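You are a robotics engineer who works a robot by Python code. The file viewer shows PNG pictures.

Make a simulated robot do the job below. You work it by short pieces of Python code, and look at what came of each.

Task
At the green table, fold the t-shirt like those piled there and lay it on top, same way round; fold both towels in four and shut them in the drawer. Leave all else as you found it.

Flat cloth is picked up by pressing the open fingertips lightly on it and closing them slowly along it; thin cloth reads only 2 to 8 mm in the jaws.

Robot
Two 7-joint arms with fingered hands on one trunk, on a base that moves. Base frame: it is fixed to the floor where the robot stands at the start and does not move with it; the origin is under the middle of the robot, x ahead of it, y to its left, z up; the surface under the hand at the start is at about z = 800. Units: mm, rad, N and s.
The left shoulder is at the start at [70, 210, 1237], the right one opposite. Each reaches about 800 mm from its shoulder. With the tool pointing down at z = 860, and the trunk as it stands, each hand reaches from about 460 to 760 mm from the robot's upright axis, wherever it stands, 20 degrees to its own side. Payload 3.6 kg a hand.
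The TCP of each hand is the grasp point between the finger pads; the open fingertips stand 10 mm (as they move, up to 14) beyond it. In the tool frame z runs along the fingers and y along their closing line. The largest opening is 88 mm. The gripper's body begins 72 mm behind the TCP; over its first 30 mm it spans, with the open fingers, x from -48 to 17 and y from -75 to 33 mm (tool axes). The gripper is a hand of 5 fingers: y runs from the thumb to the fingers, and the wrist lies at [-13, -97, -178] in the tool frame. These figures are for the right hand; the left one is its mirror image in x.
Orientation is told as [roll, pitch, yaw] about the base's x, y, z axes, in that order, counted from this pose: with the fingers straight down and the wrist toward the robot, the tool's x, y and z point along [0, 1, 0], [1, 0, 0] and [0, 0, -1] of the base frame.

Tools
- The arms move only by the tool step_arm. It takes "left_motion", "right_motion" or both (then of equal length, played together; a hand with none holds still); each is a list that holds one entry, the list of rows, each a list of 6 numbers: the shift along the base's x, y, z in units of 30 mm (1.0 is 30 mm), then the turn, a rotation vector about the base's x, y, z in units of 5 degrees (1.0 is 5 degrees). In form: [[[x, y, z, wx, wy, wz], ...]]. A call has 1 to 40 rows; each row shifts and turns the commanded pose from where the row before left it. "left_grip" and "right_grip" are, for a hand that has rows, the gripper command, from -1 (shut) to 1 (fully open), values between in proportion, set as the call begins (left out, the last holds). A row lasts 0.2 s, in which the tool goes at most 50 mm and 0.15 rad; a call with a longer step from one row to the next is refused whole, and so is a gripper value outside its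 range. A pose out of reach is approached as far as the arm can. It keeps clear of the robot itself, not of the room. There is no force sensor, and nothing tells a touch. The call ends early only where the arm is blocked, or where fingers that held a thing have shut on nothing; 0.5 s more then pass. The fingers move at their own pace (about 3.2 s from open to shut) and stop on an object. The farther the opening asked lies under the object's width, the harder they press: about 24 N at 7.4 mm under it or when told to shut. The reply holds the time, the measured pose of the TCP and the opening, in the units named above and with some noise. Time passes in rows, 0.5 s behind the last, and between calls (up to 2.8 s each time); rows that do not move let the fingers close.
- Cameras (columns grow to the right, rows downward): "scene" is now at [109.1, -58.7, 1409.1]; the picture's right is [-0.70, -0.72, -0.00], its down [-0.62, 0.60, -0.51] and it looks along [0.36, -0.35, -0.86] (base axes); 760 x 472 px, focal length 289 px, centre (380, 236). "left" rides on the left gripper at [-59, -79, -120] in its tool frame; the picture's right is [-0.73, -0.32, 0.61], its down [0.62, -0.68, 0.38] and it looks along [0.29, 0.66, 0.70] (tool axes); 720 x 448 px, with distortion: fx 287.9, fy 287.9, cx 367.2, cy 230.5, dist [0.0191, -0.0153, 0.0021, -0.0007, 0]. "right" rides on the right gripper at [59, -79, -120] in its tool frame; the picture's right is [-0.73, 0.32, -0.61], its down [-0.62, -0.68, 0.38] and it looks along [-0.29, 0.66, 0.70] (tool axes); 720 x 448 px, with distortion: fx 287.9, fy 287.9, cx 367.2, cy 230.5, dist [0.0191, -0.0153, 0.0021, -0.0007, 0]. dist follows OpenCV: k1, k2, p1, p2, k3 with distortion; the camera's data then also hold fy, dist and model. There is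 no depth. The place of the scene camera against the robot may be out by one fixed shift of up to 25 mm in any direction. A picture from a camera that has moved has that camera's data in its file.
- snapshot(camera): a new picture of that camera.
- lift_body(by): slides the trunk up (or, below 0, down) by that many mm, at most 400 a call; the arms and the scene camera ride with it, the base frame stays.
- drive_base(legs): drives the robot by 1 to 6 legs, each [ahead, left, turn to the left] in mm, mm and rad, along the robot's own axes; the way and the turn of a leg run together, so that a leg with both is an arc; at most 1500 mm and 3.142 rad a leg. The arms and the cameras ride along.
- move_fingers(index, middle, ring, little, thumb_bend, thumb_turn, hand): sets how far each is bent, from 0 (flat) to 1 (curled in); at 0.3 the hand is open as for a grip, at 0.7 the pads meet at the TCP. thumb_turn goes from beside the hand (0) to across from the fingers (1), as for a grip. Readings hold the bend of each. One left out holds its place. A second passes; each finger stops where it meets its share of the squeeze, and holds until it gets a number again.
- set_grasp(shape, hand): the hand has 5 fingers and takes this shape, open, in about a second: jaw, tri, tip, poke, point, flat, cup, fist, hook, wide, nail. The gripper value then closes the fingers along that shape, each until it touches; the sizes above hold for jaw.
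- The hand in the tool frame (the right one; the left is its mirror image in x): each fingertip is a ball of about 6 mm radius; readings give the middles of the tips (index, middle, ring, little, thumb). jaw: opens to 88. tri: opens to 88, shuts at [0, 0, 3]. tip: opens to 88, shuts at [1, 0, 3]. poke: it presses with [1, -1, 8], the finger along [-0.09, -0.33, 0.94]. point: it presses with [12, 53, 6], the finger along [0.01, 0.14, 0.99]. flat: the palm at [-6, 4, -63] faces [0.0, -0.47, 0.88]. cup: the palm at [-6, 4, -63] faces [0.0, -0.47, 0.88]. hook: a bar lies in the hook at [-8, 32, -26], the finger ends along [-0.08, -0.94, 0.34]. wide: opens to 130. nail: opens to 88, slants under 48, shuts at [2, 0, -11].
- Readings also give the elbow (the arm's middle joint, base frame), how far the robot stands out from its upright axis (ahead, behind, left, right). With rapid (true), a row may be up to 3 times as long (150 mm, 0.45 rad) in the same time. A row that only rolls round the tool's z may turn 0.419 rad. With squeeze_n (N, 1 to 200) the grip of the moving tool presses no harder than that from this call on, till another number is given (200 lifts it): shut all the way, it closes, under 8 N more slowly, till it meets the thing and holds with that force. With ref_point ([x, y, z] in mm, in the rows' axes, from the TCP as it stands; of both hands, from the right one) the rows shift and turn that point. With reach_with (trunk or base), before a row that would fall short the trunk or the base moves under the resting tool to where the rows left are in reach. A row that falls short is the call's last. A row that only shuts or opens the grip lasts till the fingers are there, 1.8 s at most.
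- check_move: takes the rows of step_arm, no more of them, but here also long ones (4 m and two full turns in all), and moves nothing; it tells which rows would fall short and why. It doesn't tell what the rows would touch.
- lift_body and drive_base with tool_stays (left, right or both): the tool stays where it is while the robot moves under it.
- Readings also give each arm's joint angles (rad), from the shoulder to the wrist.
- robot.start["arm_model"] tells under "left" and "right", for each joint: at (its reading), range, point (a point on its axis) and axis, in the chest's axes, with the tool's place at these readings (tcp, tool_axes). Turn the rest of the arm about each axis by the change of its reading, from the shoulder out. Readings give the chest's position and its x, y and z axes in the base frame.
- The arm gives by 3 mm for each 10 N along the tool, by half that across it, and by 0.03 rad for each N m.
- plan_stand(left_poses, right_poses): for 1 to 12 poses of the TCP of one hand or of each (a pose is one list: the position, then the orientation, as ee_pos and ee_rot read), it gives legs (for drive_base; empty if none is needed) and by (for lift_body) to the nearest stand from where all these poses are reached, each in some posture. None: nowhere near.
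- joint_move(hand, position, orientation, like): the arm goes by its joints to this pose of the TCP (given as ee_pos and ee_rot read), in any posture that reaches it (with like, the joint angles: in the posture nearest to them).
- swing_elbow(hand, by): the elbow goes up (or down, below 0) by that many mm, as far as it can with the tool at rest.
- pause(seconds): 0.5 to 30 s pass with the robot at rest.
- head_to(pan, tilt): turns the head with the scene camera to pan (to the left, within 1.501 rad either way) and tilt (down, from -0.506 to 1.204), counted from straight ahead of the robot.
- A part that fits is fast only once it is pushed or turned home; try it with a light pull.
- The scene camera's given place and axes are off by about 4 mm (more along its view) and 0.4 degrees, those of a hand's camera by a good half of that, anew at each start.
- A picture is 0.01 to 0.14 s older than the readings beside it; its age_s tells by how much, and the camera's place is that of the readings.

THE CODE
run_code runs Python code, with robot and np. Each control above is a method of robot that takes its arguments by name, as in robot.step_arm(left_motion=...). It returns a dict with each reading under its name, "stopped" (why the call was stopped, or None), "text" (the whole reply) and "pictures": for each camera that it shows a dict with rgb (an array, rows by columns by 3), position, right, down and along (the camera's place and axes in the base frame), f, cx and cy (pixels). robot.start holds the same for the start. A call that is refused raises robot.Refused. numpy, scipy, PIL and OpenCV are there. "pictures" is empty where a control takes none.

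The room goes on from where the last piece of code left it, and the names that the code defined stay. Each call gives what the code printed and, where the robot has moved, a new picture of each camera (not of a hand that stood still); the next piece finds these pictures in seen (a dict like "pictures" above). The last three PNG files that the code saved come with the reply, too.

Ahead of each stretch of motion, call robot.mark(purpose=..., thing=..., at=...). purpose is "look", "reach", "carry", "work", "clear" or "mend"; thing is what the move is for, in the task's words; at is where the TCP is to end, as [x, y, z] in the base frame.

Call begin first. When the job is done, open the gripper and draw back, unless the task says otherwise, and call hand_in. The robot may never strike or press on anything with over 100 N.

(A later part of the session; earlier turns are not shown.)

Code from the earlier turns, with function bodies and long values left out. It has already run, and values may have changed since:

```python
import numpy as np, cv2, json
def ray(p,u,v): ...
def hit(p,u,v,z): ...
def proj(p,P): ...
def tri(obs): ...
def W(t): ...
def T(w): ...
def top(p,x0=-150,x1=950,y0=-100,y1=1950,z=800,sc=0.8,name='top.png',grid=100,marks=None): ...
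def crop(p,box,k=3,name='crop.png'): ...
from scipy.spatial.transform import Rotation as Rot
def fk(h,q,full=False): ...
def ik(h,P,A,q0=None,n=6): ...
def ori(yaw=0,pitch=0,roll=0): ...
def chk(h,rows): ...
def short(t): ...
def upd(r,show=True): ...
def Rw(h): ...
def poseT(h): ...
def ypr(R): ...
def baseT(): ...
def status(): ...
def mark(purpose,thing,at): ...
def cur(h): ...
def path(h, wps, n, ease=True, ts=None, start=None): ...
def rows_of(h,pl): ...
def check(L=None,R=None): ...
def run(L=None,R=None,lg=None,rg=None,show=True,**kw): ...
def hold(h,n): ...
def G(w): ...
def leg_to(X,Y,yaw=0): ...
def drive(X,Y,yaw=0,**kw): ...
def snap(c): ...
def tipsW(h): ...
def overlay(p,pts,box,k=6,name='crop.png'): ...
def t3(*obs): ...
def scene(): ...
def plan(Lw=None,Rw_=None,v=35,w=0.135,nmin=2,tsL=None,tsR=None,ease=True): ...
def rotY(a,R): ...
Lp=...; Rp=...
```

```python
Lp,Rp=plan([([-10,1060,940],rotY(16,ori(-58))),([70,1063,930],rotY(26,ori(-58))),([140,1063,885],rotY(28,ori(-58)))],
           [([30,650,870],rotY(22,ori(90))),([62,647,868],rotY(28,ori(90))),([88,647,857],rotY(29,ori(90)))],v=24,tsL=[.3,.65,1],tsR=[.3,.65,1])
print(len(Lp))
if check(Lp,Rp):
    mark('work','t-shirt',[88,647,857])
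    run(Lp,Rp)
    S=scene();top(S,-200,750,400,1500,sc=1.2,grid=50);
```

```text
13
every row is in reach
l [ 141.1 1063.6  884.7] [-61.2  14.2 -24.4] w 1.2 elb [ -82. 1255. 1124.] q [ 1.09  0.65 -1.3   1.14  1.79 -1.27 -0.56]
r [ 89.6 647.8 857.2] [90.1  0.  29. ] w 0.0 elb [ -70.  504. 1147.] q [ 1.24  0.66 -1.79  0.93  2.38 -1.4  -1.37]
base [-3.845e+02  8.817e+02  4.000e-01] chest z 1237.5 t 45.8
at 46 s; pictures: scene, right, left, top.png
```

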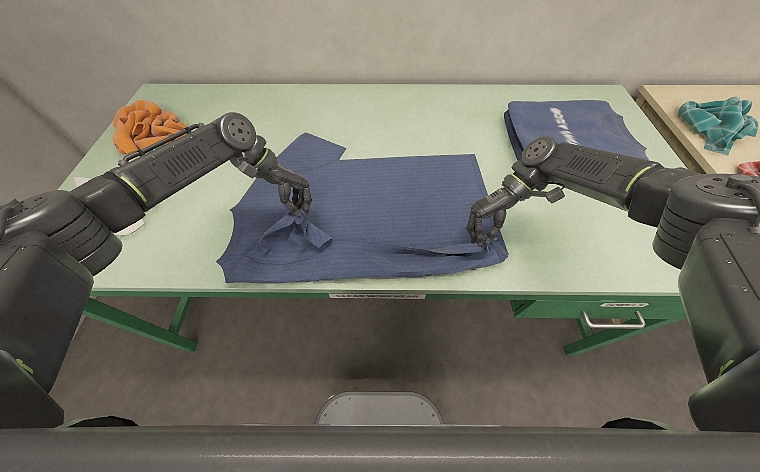

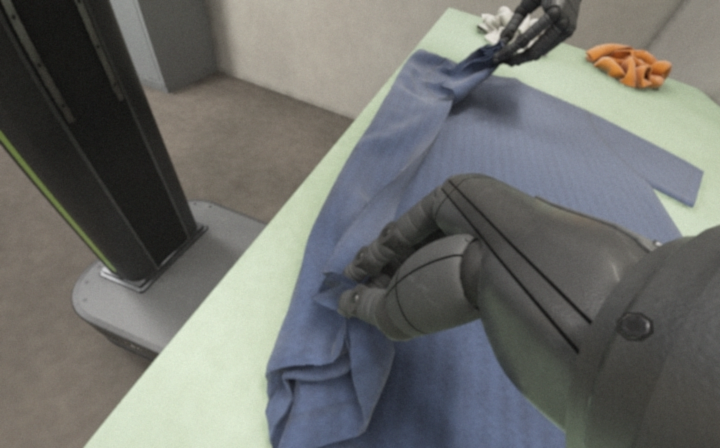

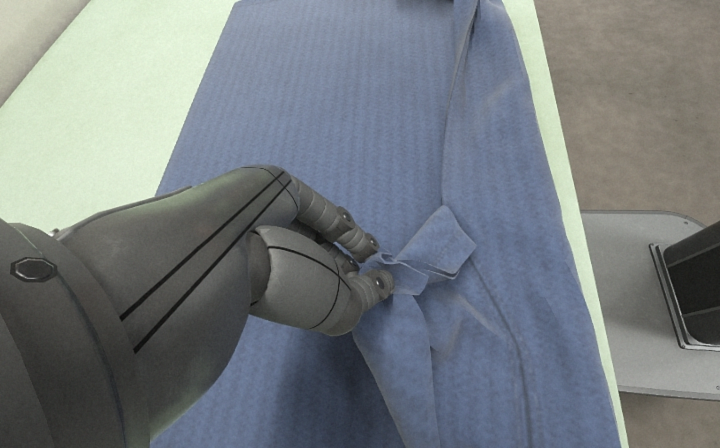

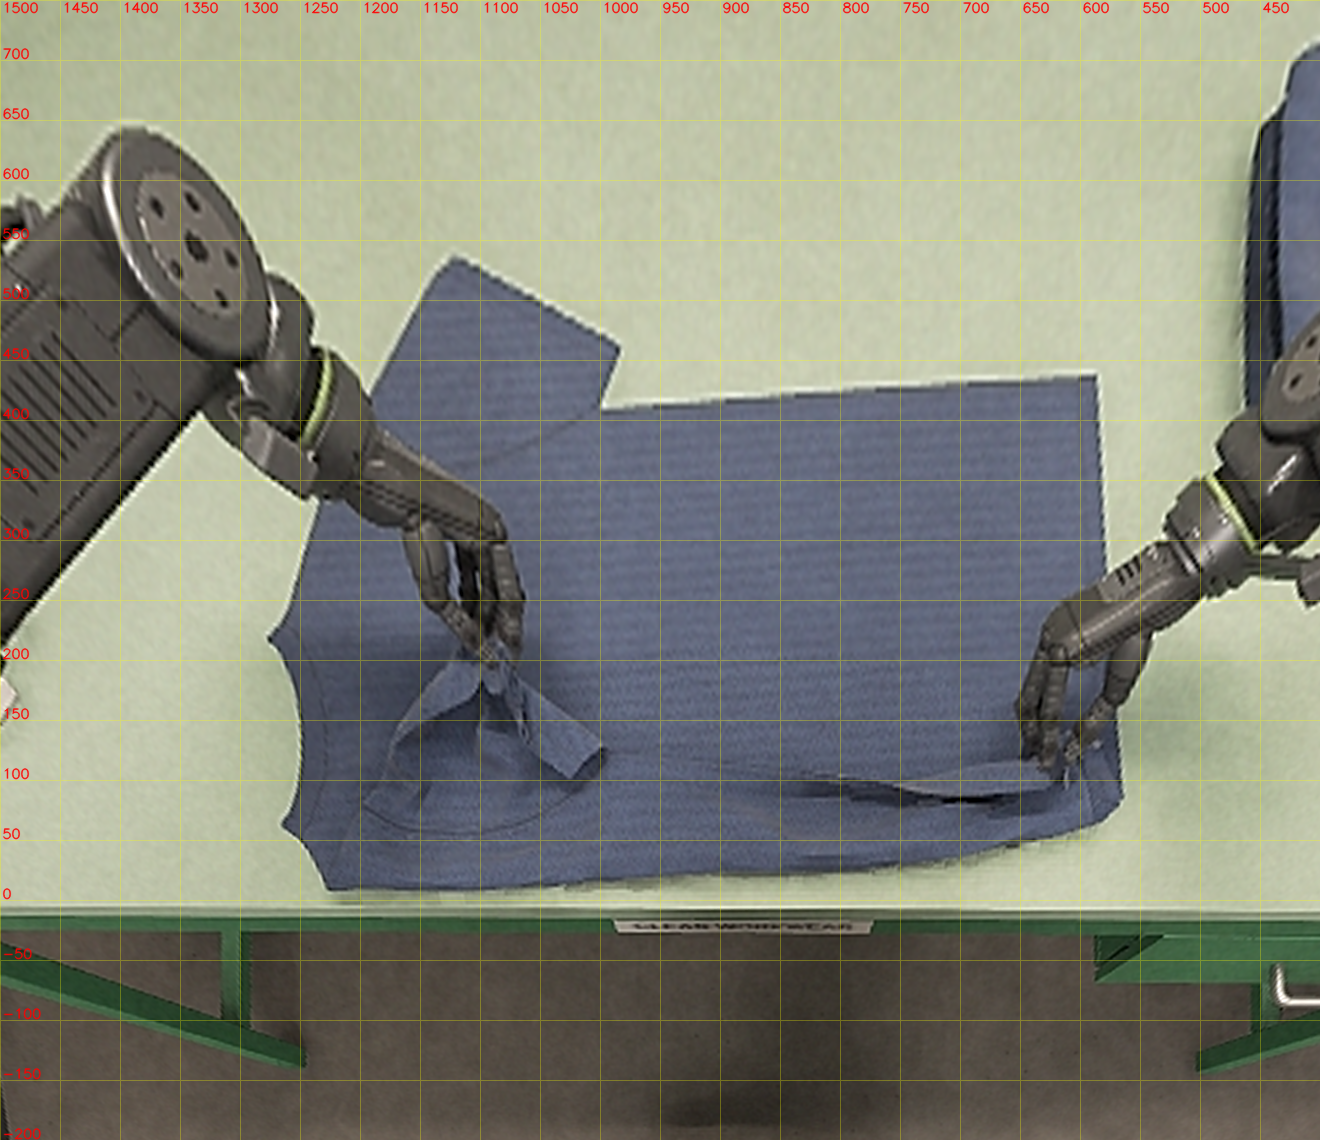

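```python
Lp=path('left',[([165,1066,868],None)],4);Rp=path('right',[([95,645,850],None)],4)
run(Lp,Rp,show=False)
mark('clear','t-shirt',[130,635,900])
run(path('left',[([180,1070,870],None)],6),path('right',[([108,638,852],None)],6),G(50),G(50))
Lp,Rp=plan([([200,1075,925],rotY(0,ori(-45)))],[([135,625,915],rotY(0,ori(75)))],v=24)
if check(Lp,Rp): run(Lp,Rp)
S=scene();top(S,-200,750,400,1500,sc=1.2,grid=50);
```

```text
l [ 180.  1070.7  870.1] [-61.2  14.2 -24.2] w 49.5 elb [ -56. 1207. 1123.] q [ 1.13  0.48 -1.28  0.77  1.81 -1.33 -0.75]
r [107.6 639.3 852.1] [90.1 -0.1 29.1] w 51.1 elb [ -42.  544. 1166.] q [ 1.38  0.5  -2.31  0.72  2.86 -1.41 -1.6 ]
base [-3.845e+02  8.817e+02  4.000e-01] chest z 1237.3 t 49.8
every row is in reach
l [ 199.6 1075.2  925.5] [-44.9   0.2  -0.1] w 49.5 elb [-110. 1302. 1150.] q [ 1.15  0.85 -1.36  1.5   1.42 -0.81 -0.2 ]
r [135.7 625.7 914.9] [75.  0.  0.] w 51.1 elb [-121.  429. 1227.] q [ 1.59  0.98 -2.07  1.5   2.32 -0.74 -1.25]
base [-3.845e+02  8.817e+02  4.000e-01] chest z 1237.4 t 51.6
at 52 s; pictures: scene, right, left, top.png
```

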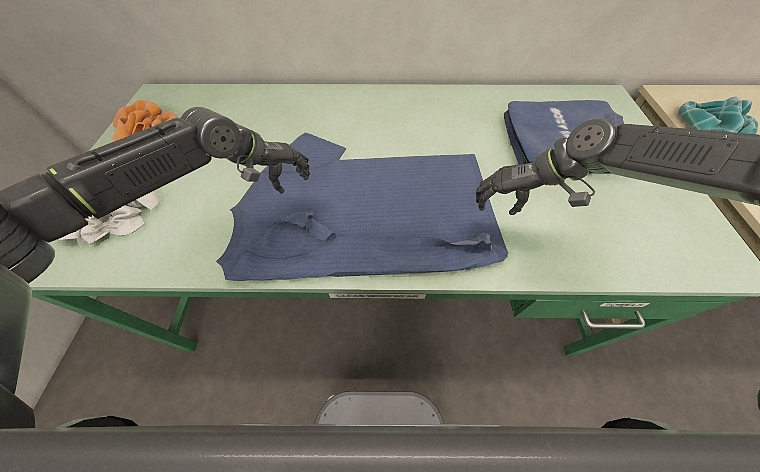

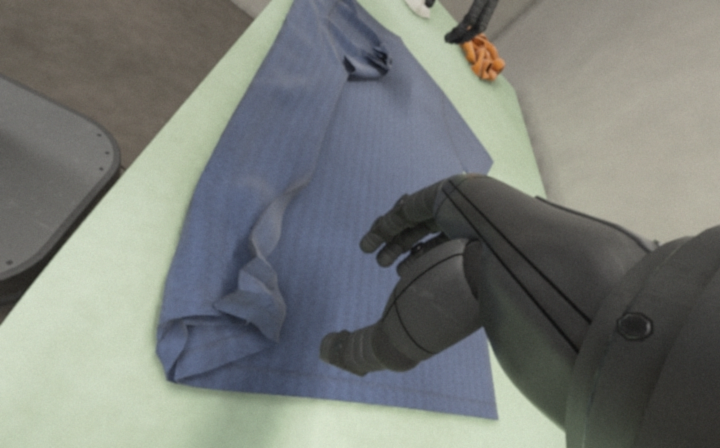

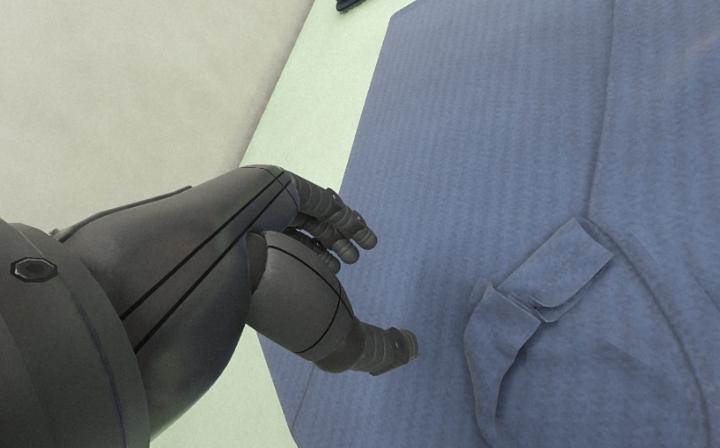

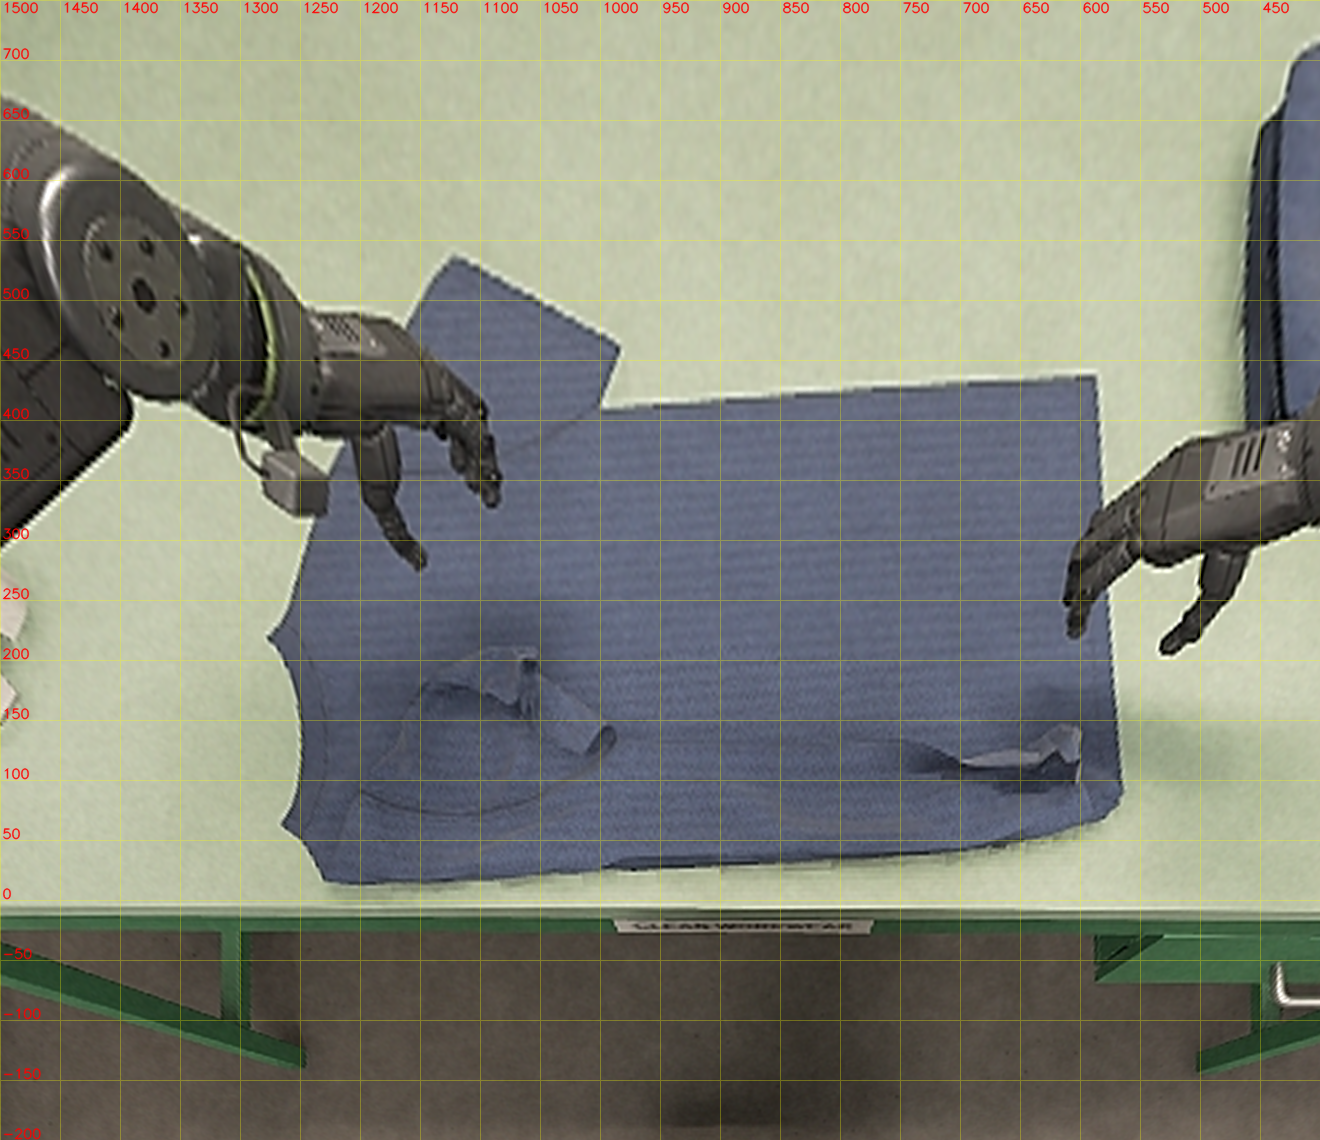

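```python
Lp,Rp=plan([([120,1078,870],ori(-60)),([108,1078,826],ori(-65)),([135,1078,819],ori(-65)),([225,1070,819],ori(-55)),([245,1070,870],ori(-50,-6))],
           [([72,648,870],ori(82)),([62,650,830],ori(85)),([85,650,822],ori(85)),([175,640,821],ori(80)),([195,635,870],ori(75,-4))],v=22,tsL=[.2,.36,.46,.8,1],tsR=[.2,.36,.46,.8,1])
print(len(Lp))
if check(Lp,Rp):
    mark('work','t-shirt',[195,635,870])
    run(Lp,Rp)
    S=scene();top(S,-200,750,400,1500,sc=1.2,grid=50);
```

```text
20
every row is in reach
l [ 245.1 1070.5  870.4] [-50.   -6.1   0. ] w 50.3 elb [ -90. 1259. 1115.] q [ 1.04  0.67 -1.29  1.12  1.7  -0.69 -0.71]
r [195.9 636.6 869.9] [75.3 -4.1  0.3] w 50.7 elb [ -82.  479. 1168.] q [ 1.31  0.76 -1.8   1.04  2.42 -0.88 -1.48]
base [-3.845e+02  8.817e+02  4.000e-01] chest z 1237.5 t 56.2
at 56 s; pictures: scene, right, left, top.png
```

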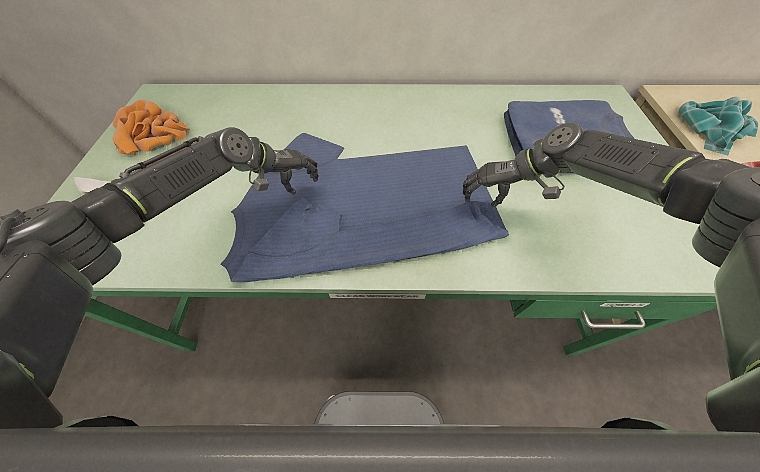

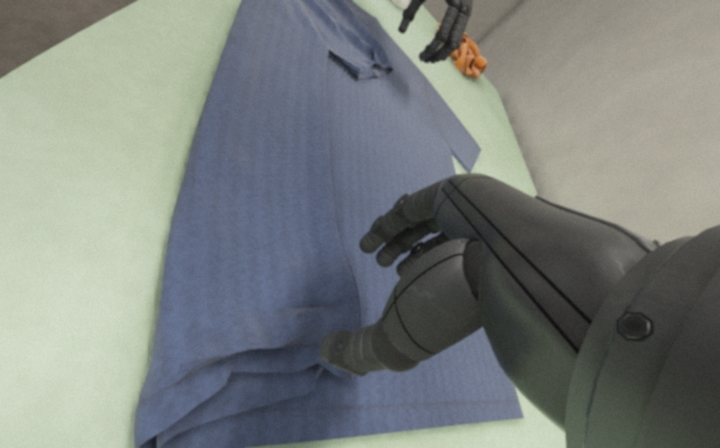

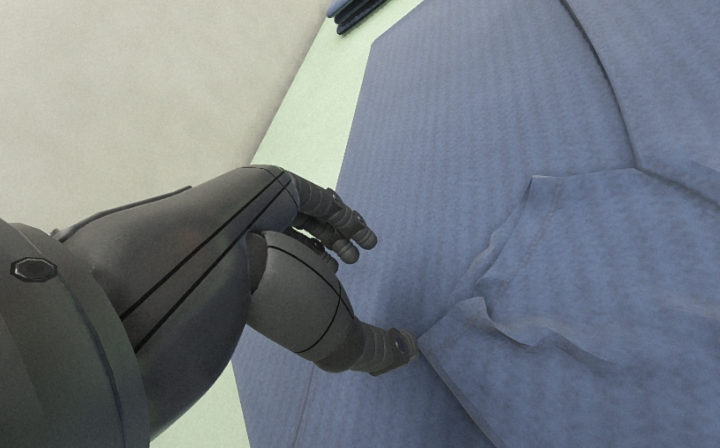

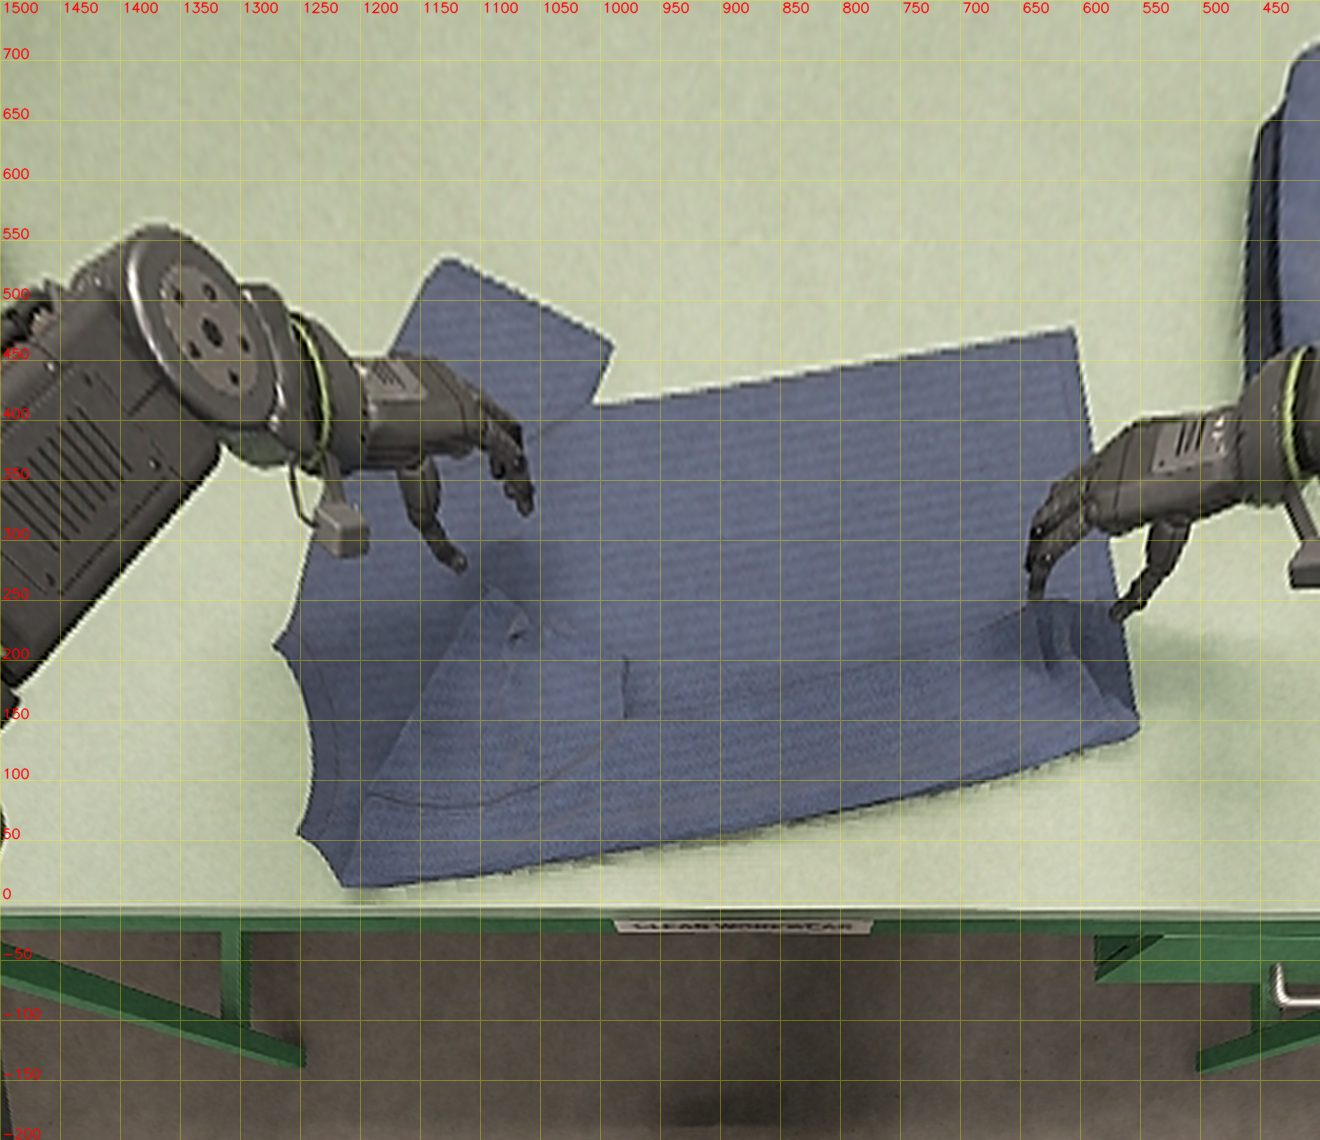

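```python
mark('reach','t-shirt',[465,636,870])
drive(-115,880,0.4)
S=scene();top(S,-100,750,400,1500,sc=1.2,grid=50);
```

```text
l [ 517.2 1068.6  869.4] [-50.   -6.   -0.1] w 50.3 elb [ 181. 1257. 1115.] q [ 1.04  0.67 -1.29  1.12  1.7  -0.69 -0.71]
r [468.  634.5 869.1] [75.3 -4.1  0.4] w 50.7 elb [ 189.  477. 1168.] q [ 1.31  0.76 -1.8   1.04  2.43 -0.88 -1.48]
base [-1.110e+02  8.775e+02  3.000e-01] chest z 1237.4 t 58.9
at 59 s; pictures: scene, right, left, top.png
```

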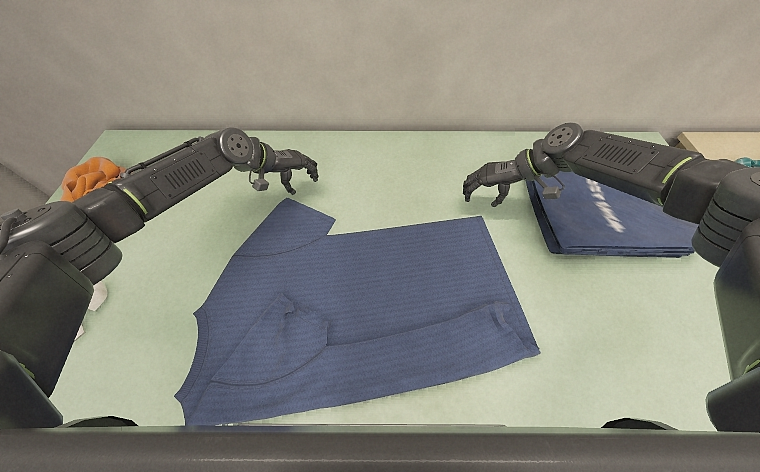

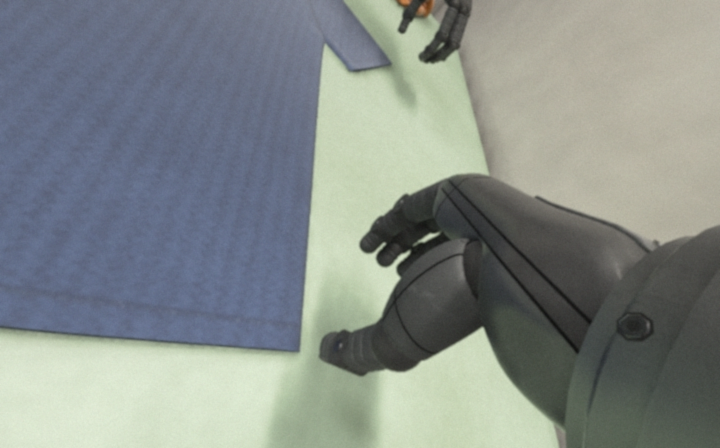

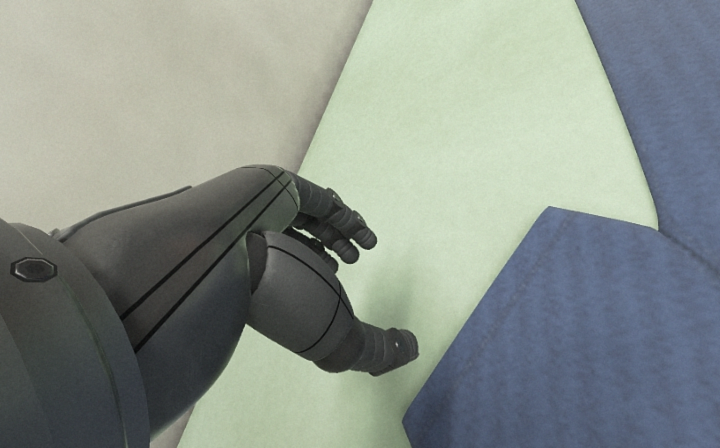

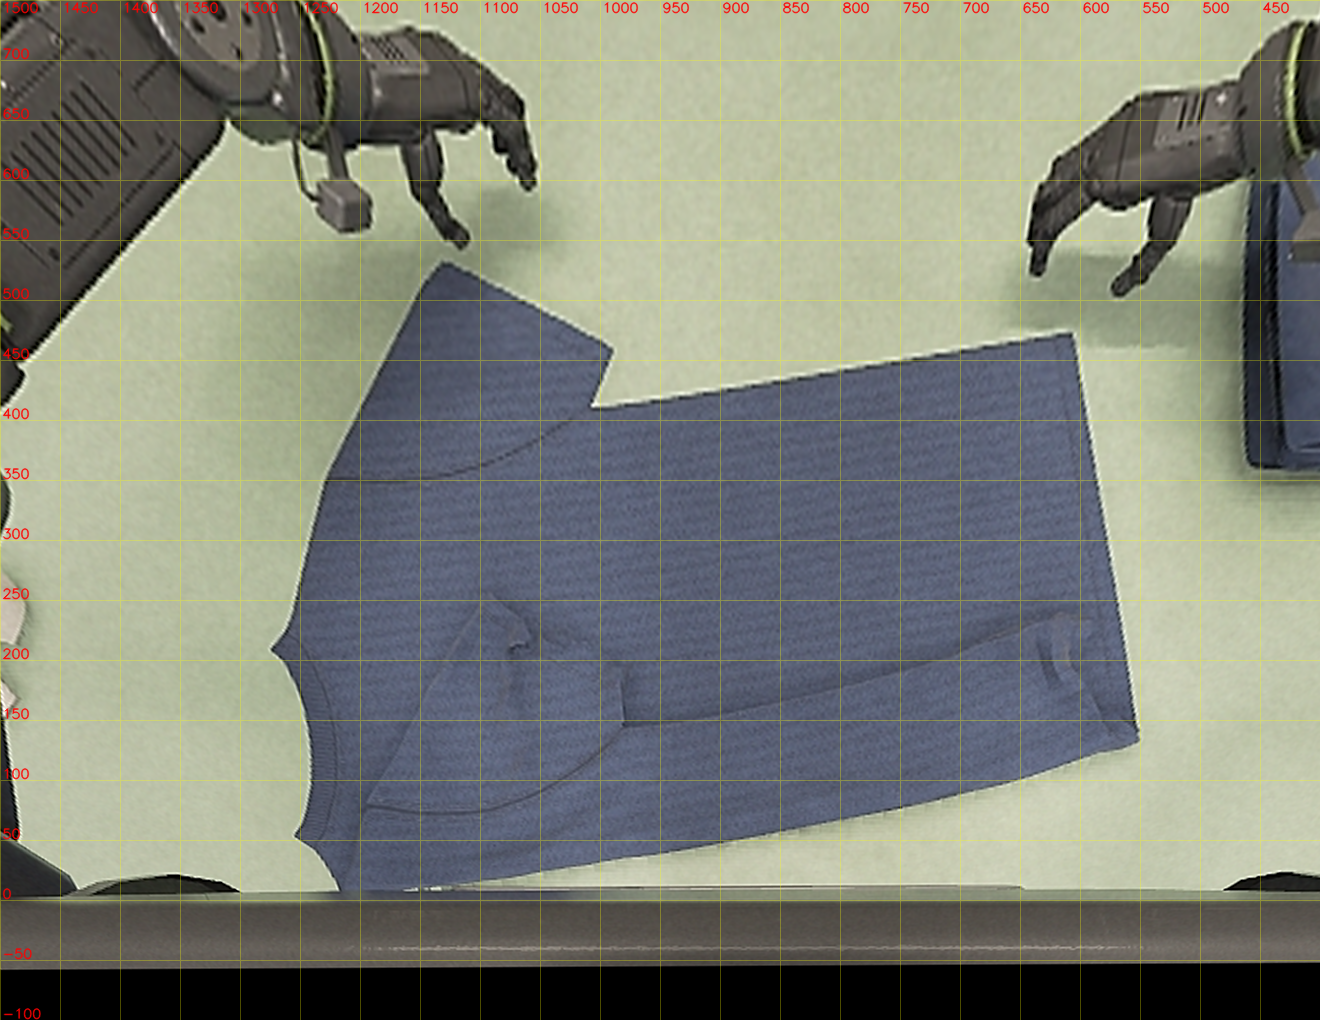

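```python
def hT(p,u,v,z=802): return T(hit(p,u,v,z))
c=hT(seen['right'],299,351);t=hT(seen['left'],402,420)
print(c.round(),t.round(),hT(seen['left'],549,206).round(),hT(seen['left'],657,230).round())
gR=c+[-32,35,0];gL=t+[-38,-20,0]
Lp,Rp=plan([([gL[0],gL[1],830],ori(-76)),([gL[0],gL[1],809.5],ori(-78))],[([gR[0],gR[1],830],ori(91)),([gR[0],gR[1],809.5],ori(93))],v=16,tsL=[.7,1],tsR=[.7,1])
print(len(Lp),gL,gR)
if check(Lp,Rp):
    mark('reach','t-shirt',[gR[0],gR[1],810])
    run(Lp,Rp)
```

```text
[474. 613. 802.] [ 529. 1133.  802.] [455. 989. 802.] [ 408. 1010.  802.]
8 [ 491.41843659 1112.61672892  802.        ] [441.56935507 648.04242527 802.        ]
every row is in reach
l [ 491.  1112.7  811.6] [-78.   -0.1   0.2] w 50.3 elb [ 208. 1195. 1099.] q [ 1.03  0.44 -1.18  0.52  1.89 -1.14 -1.59]
r [440.6 648.3 811.7] [92.9 -0.2  0. ] w 50.7 elb [ 203.  513. 1134.] q [ 1.19  0.62 -1.77  0.86  2.36 -1.04 -1.75]
base [-1.110e+02  8.775e+02  3.000e-01] chest z 1237.6 t 61.0
at 61 s; pictures: scene, right, left
```

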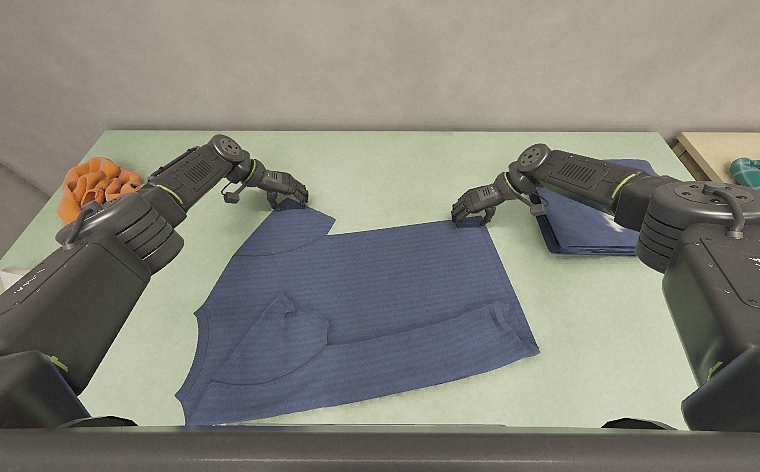

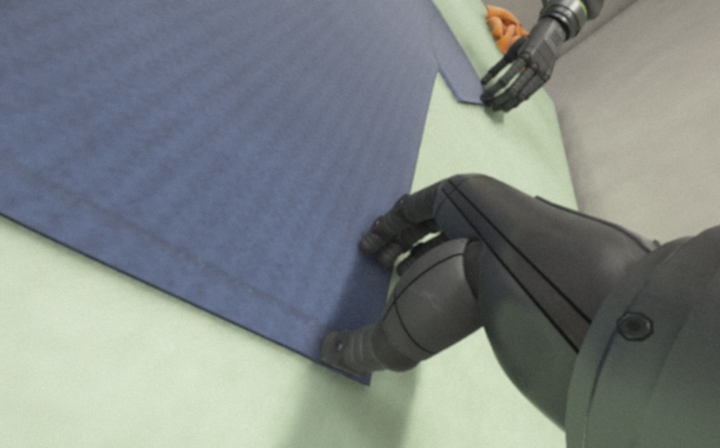

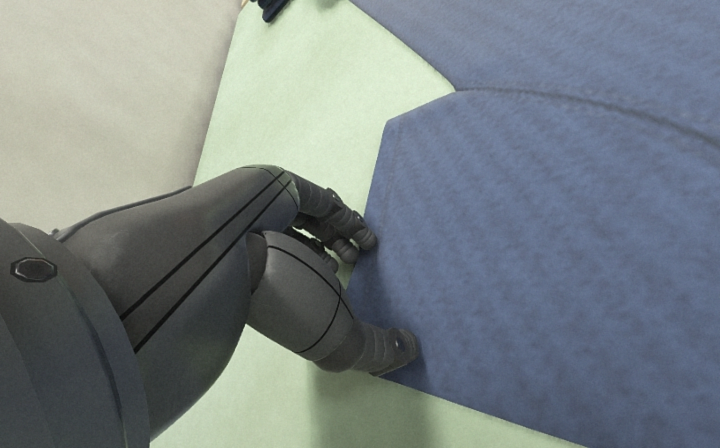

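```python
def pinch_path(h,shift,n=9,extra=2,dz=0):
    p,R=cur(h);y=R[:,1]
    return [(p+(y*shift+np.array([0,0,dz]))*min(1,(i+1)/n),R) for i in range(n+extra)]
run(pinch_path('left',14),pinch_path('right',22),-1,-1)
S=scene();top(S,-100,750,400,1500,sc=1.2,grid=50);
```

```text
l [ 494.6 1099.7  812.1] [-78.    0.1   0.3] w 0.0 elb [ 211. 1188. 1099.] q [ 1.04  0.41 -1.18  0.52  1.88 -1.13 -1.57]
r [440.7 670.4 812.4] [92.9 -0.2  0. ] w 0.0 elb [ 209.  519. 1138.] q [ 1.22  0.6  -1.82  0.9   2.38 -0.99 -1.71]
base [-1.110e+02  8.775e+02  3.000e-01] chest z 1236.9 t 63.6
at 64 s; pictures: scene, right, left, top.png
```

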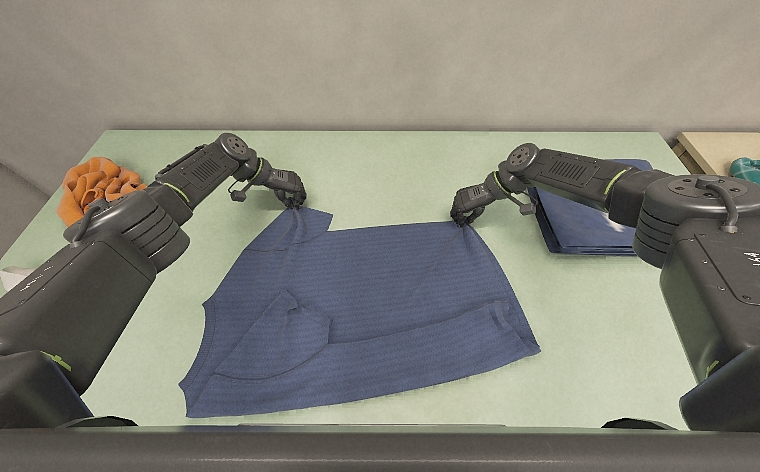

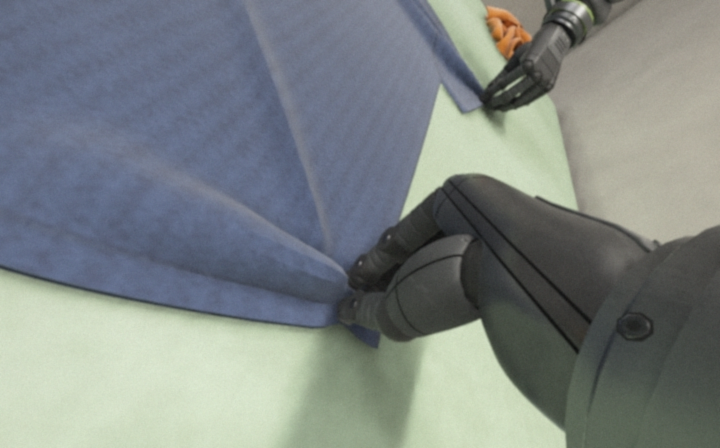

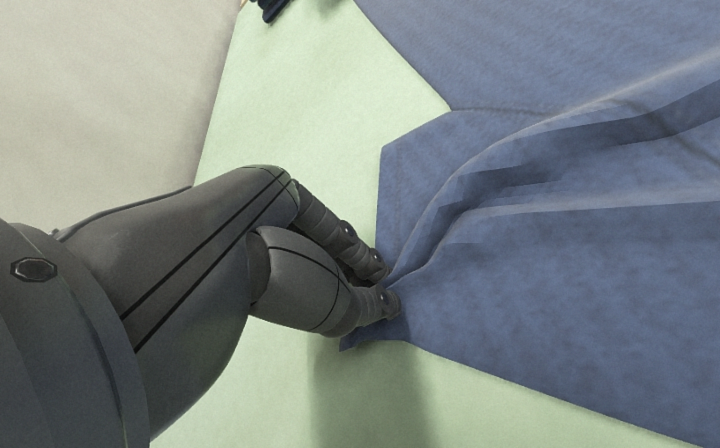

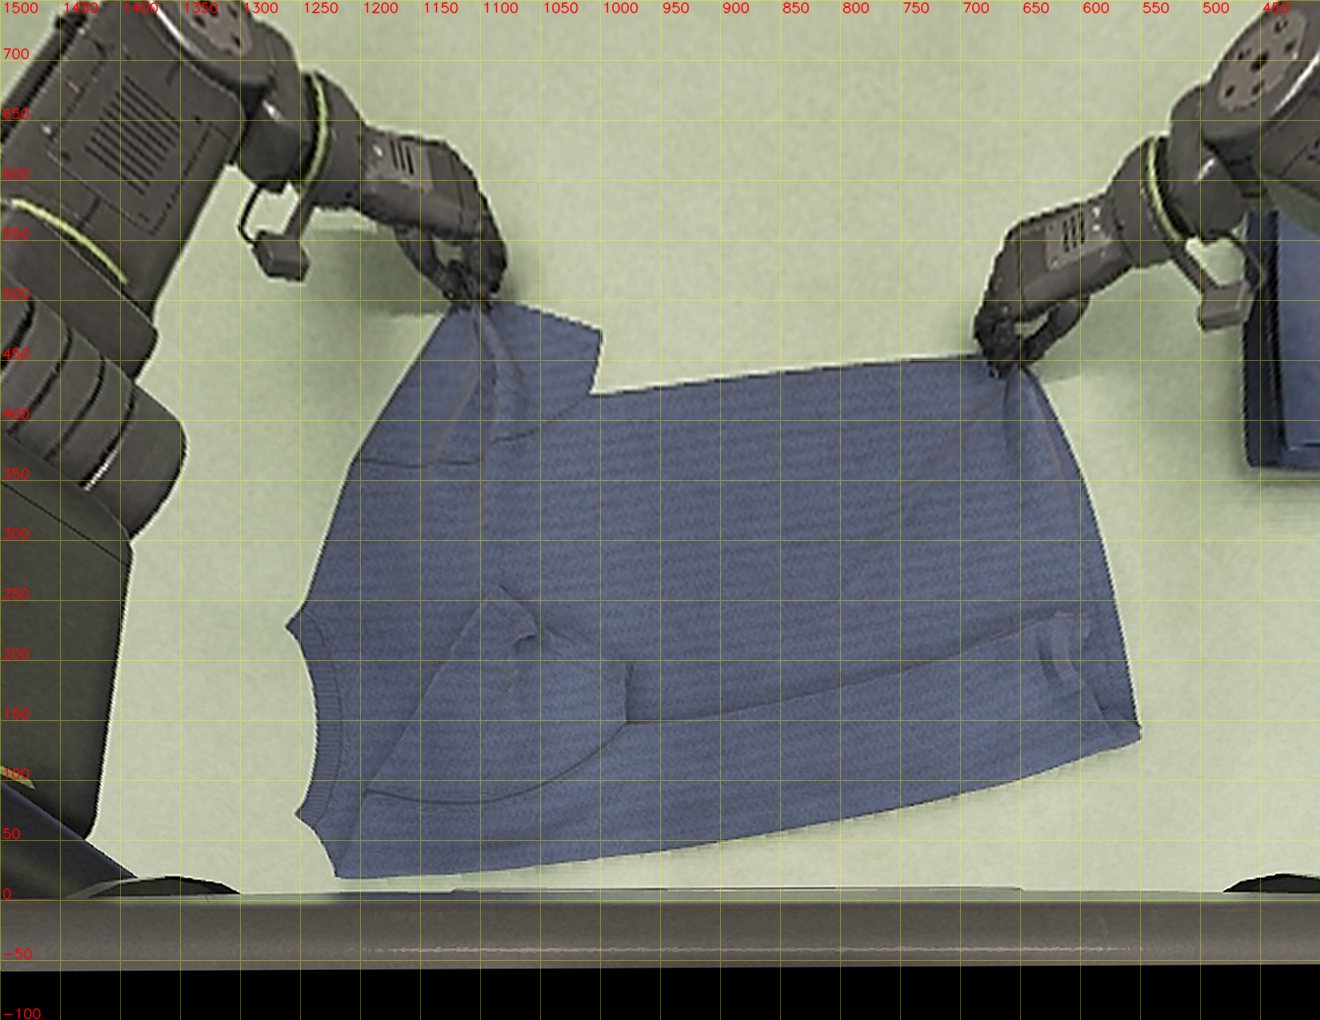

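```python
def rotA(ax,a,R): return Rot.from_rotvec(np.radians(a)*np.array(ax)/np.linalg.norm(ax)).as_matrix()@R
ax=[-0.14,0.99,0]
RL=cur('left')[1];RR=cur('right')[1]
Lw=[([480,1098,860],rotA(ax,-10,RL)),([420,1090,930],rotA(ax,-28,RL)),([302,1074,968],rotA(ax,-48,RL)),([215,1062,940],rotA(ax,-58,RL)),([155,1054,895],rotA(ax,-62,RL))]
Rw2=[([436,669,832],rotA(ax,-10,RR)),([412,666,856],rotA(ax,-28,RR)),([367,660,872],rotA(ax,-50,RR)),([338,656,867],rotA(ax,-62,RR)),([318,653,855],rotA(ax,-68,RR))]
ts=[.15,.35,.62,.82,1]
Lp,Rp=plan(Lw,Rw2,v=28,tsL=ts,tsR=ts)
print(len(Lp))
ok=check(Lp,Rp)
```

```text
23
left hand would fall short: row 15, 16, 17, 18, 19 (row 15: joint 4 at its end (1 is at the shoulder); short by 7.0 mm and 0.017 rad; another posture of the arm reaches the last pose; with reach_with the robot looks for a place from which the rows are in reach)
at 64 s; pictures: scene
```

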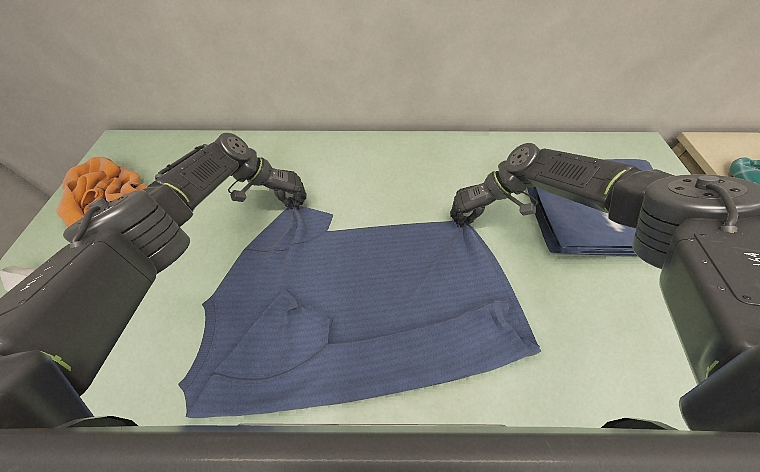

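```python
for a3,a4,a5,z3,z4 in[(-30,-40,-62,960,920),(-20,-35,-60,955,912),(-15,-25,-55,950,905)]:
    Lw=[([480,1098,860],rotA(ax,-6,RL)),([420,1090,930],rotA(ax,a3*.55,RL)),([302,1074,z3],rotA(ax,a3,RL)),([215,1062,z4],rotA(ax,a4,RL)),([148,1054,878],rotA(ax,a5,RL))]
    Lp,Rp=plan(Lw,Rw2,v=28,tsL=ts,tsR=ts)
    ok=check(Lp,Rp)
    if ok:break
if ok:
    mark('work','t-shirt',[318,653,855])
    run(Lp,Rp)
    S=scene();top(S,-100,750,400,1500,sc=1.2,grid=50);
```

```text
left hand would fall short: row 16, 17, 18, 19, 20 (row 16: joint 4 at its end (1 is at the shoulder); short by 17.0 mm and 0.035 rad; another posture of the arm reaches the last pose; with reach_with the robot looks for a place from which the rows are in reach)
left hand would fall short: row 17, 18, 19, 20 (row 17: joint 4 at its end (1 is at the shoulder); short by 12.0 mm and 0.035 rad; another posture of the arm reaches the last pose; with reach_with the robot looks for a place from which the rows are in reach)
left hand would fall short: row 19, 20, 21 (row 19: joint 4 at its end (1 is at the shoulder); short by 10.0 mm and 0.07 rad; another posture of the arm reaches the last pose; with reach_with the robot looks for a place from which the rows are in reach)
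at 64 s; pictures: scene
```

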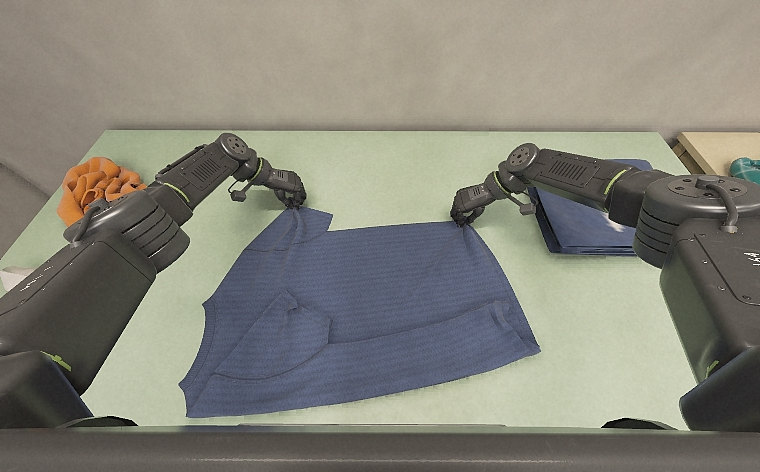

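```python
for a3,a4,a5,z3,z4 in[(-58,-68,-70,962,930),(-66,-75,-75,960,925),(-72,-80,-80,955,920)]:
    Lw=[([480,1098,860],rotA(ax,a3*.2,RL)),([420,1090,930],rotA(ax,a3*.55,RL)),([302,1074,z3],rotA(ax,a3,RL)),([215,1062,z4],rotA(ax,a4,RL)),([150,1054,888],rotA(ax,a5,RL))]
    Lp,Rp=plan(Lw,Rw2,v=28,tsL=ts,tsR=ts)
    ok=check(Lp,Rp)
    if ok:break
if ok:
    mark('work','t-shirt',[318,653,855])
    run(Lp,Rp)
    S=scene();top(S,-100,750,400,1500,sc=1.2,grid=50);
```

```text
every row is in reach
l [ 150.4 1054.5  888.8] [-80.6  -3.6  70.1] w 0.0 elb [ -88. 1366. 1113.] q [-0.44  1.21 -1.01  2.35 -1.61 -0.79  0.7 ]
r [316.6 653.1 856.1] [ 96.   -4.6 -68.1] w 0.0 elb [ -94.  449. 1027.] q [-0.38  0.81 -0.2   1.89  2.22 -0.41 -2.95]
base [-1.110e+02  8.775e+02  3.000e-01] chest z 1237.6 t 69.4
at 69 s; pictures: scene, right, left, top.png
```

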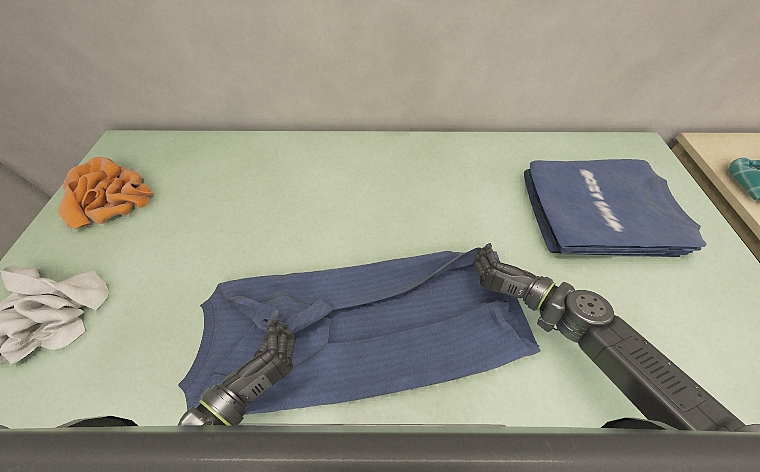

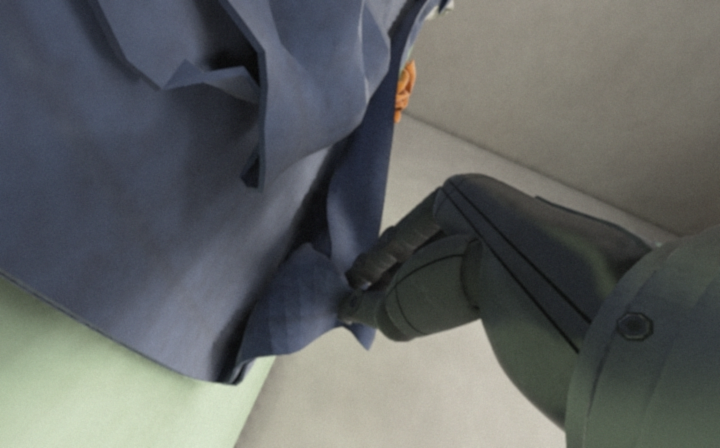

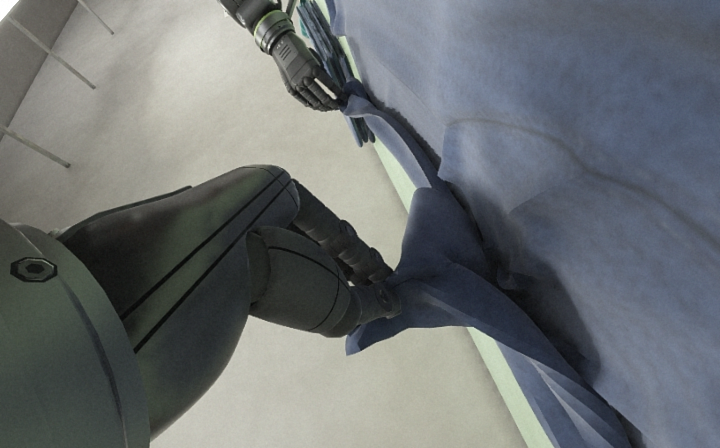

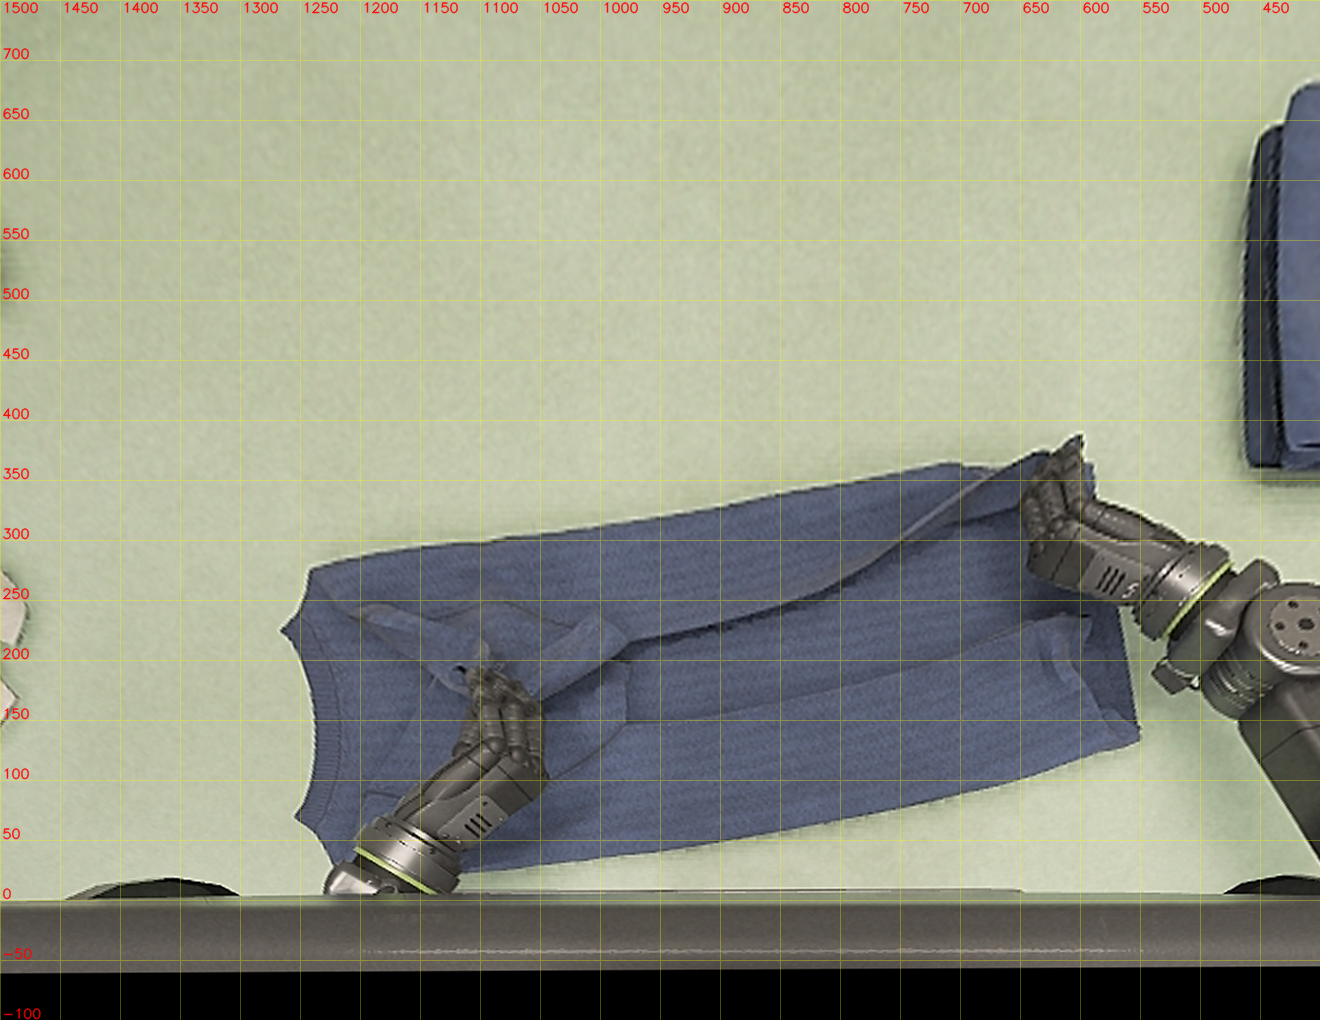

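```python
mark('clear','t-shirt',[290,640,900])
run(path('left',[([128,1052,878],None)],7),path('right',[([300,648,855],None)],7),G(52),G(52),show=False)
Lp,Rp=plan([([125,1075,900],rotA(ax,-60,RL))],[([280,630,905],rotA(ax,-45,RR))],v=24)
if check(Lp,Rp): run(Lp,Rp)
S=scene();top(S,-100,750,400,1500,sc=1.2,grid=50);
```

```text
every row is in reach
l [ 125.4 1075.2  900.7] [-80.   -3.5  60.1] w 52.3 elb [ -69. 1386. 1165.] q [-0.5   1.41 -1.02  2.47 -1.49 -0.81  0.77]
r [279.4 630.5 905.6] [ 94.2  -3.3 -45. ] w 50.7 elb [ -47.  368. 1162.] q [-0.47  1.35 -0.18  2.17  1.84 -0.25 -1.93]
base [-1.110e+02  8.775e+02  3.000e-01] chest z 1237.9 t 73.1
at 73 s; pictures: scene, right, left, top.png
```

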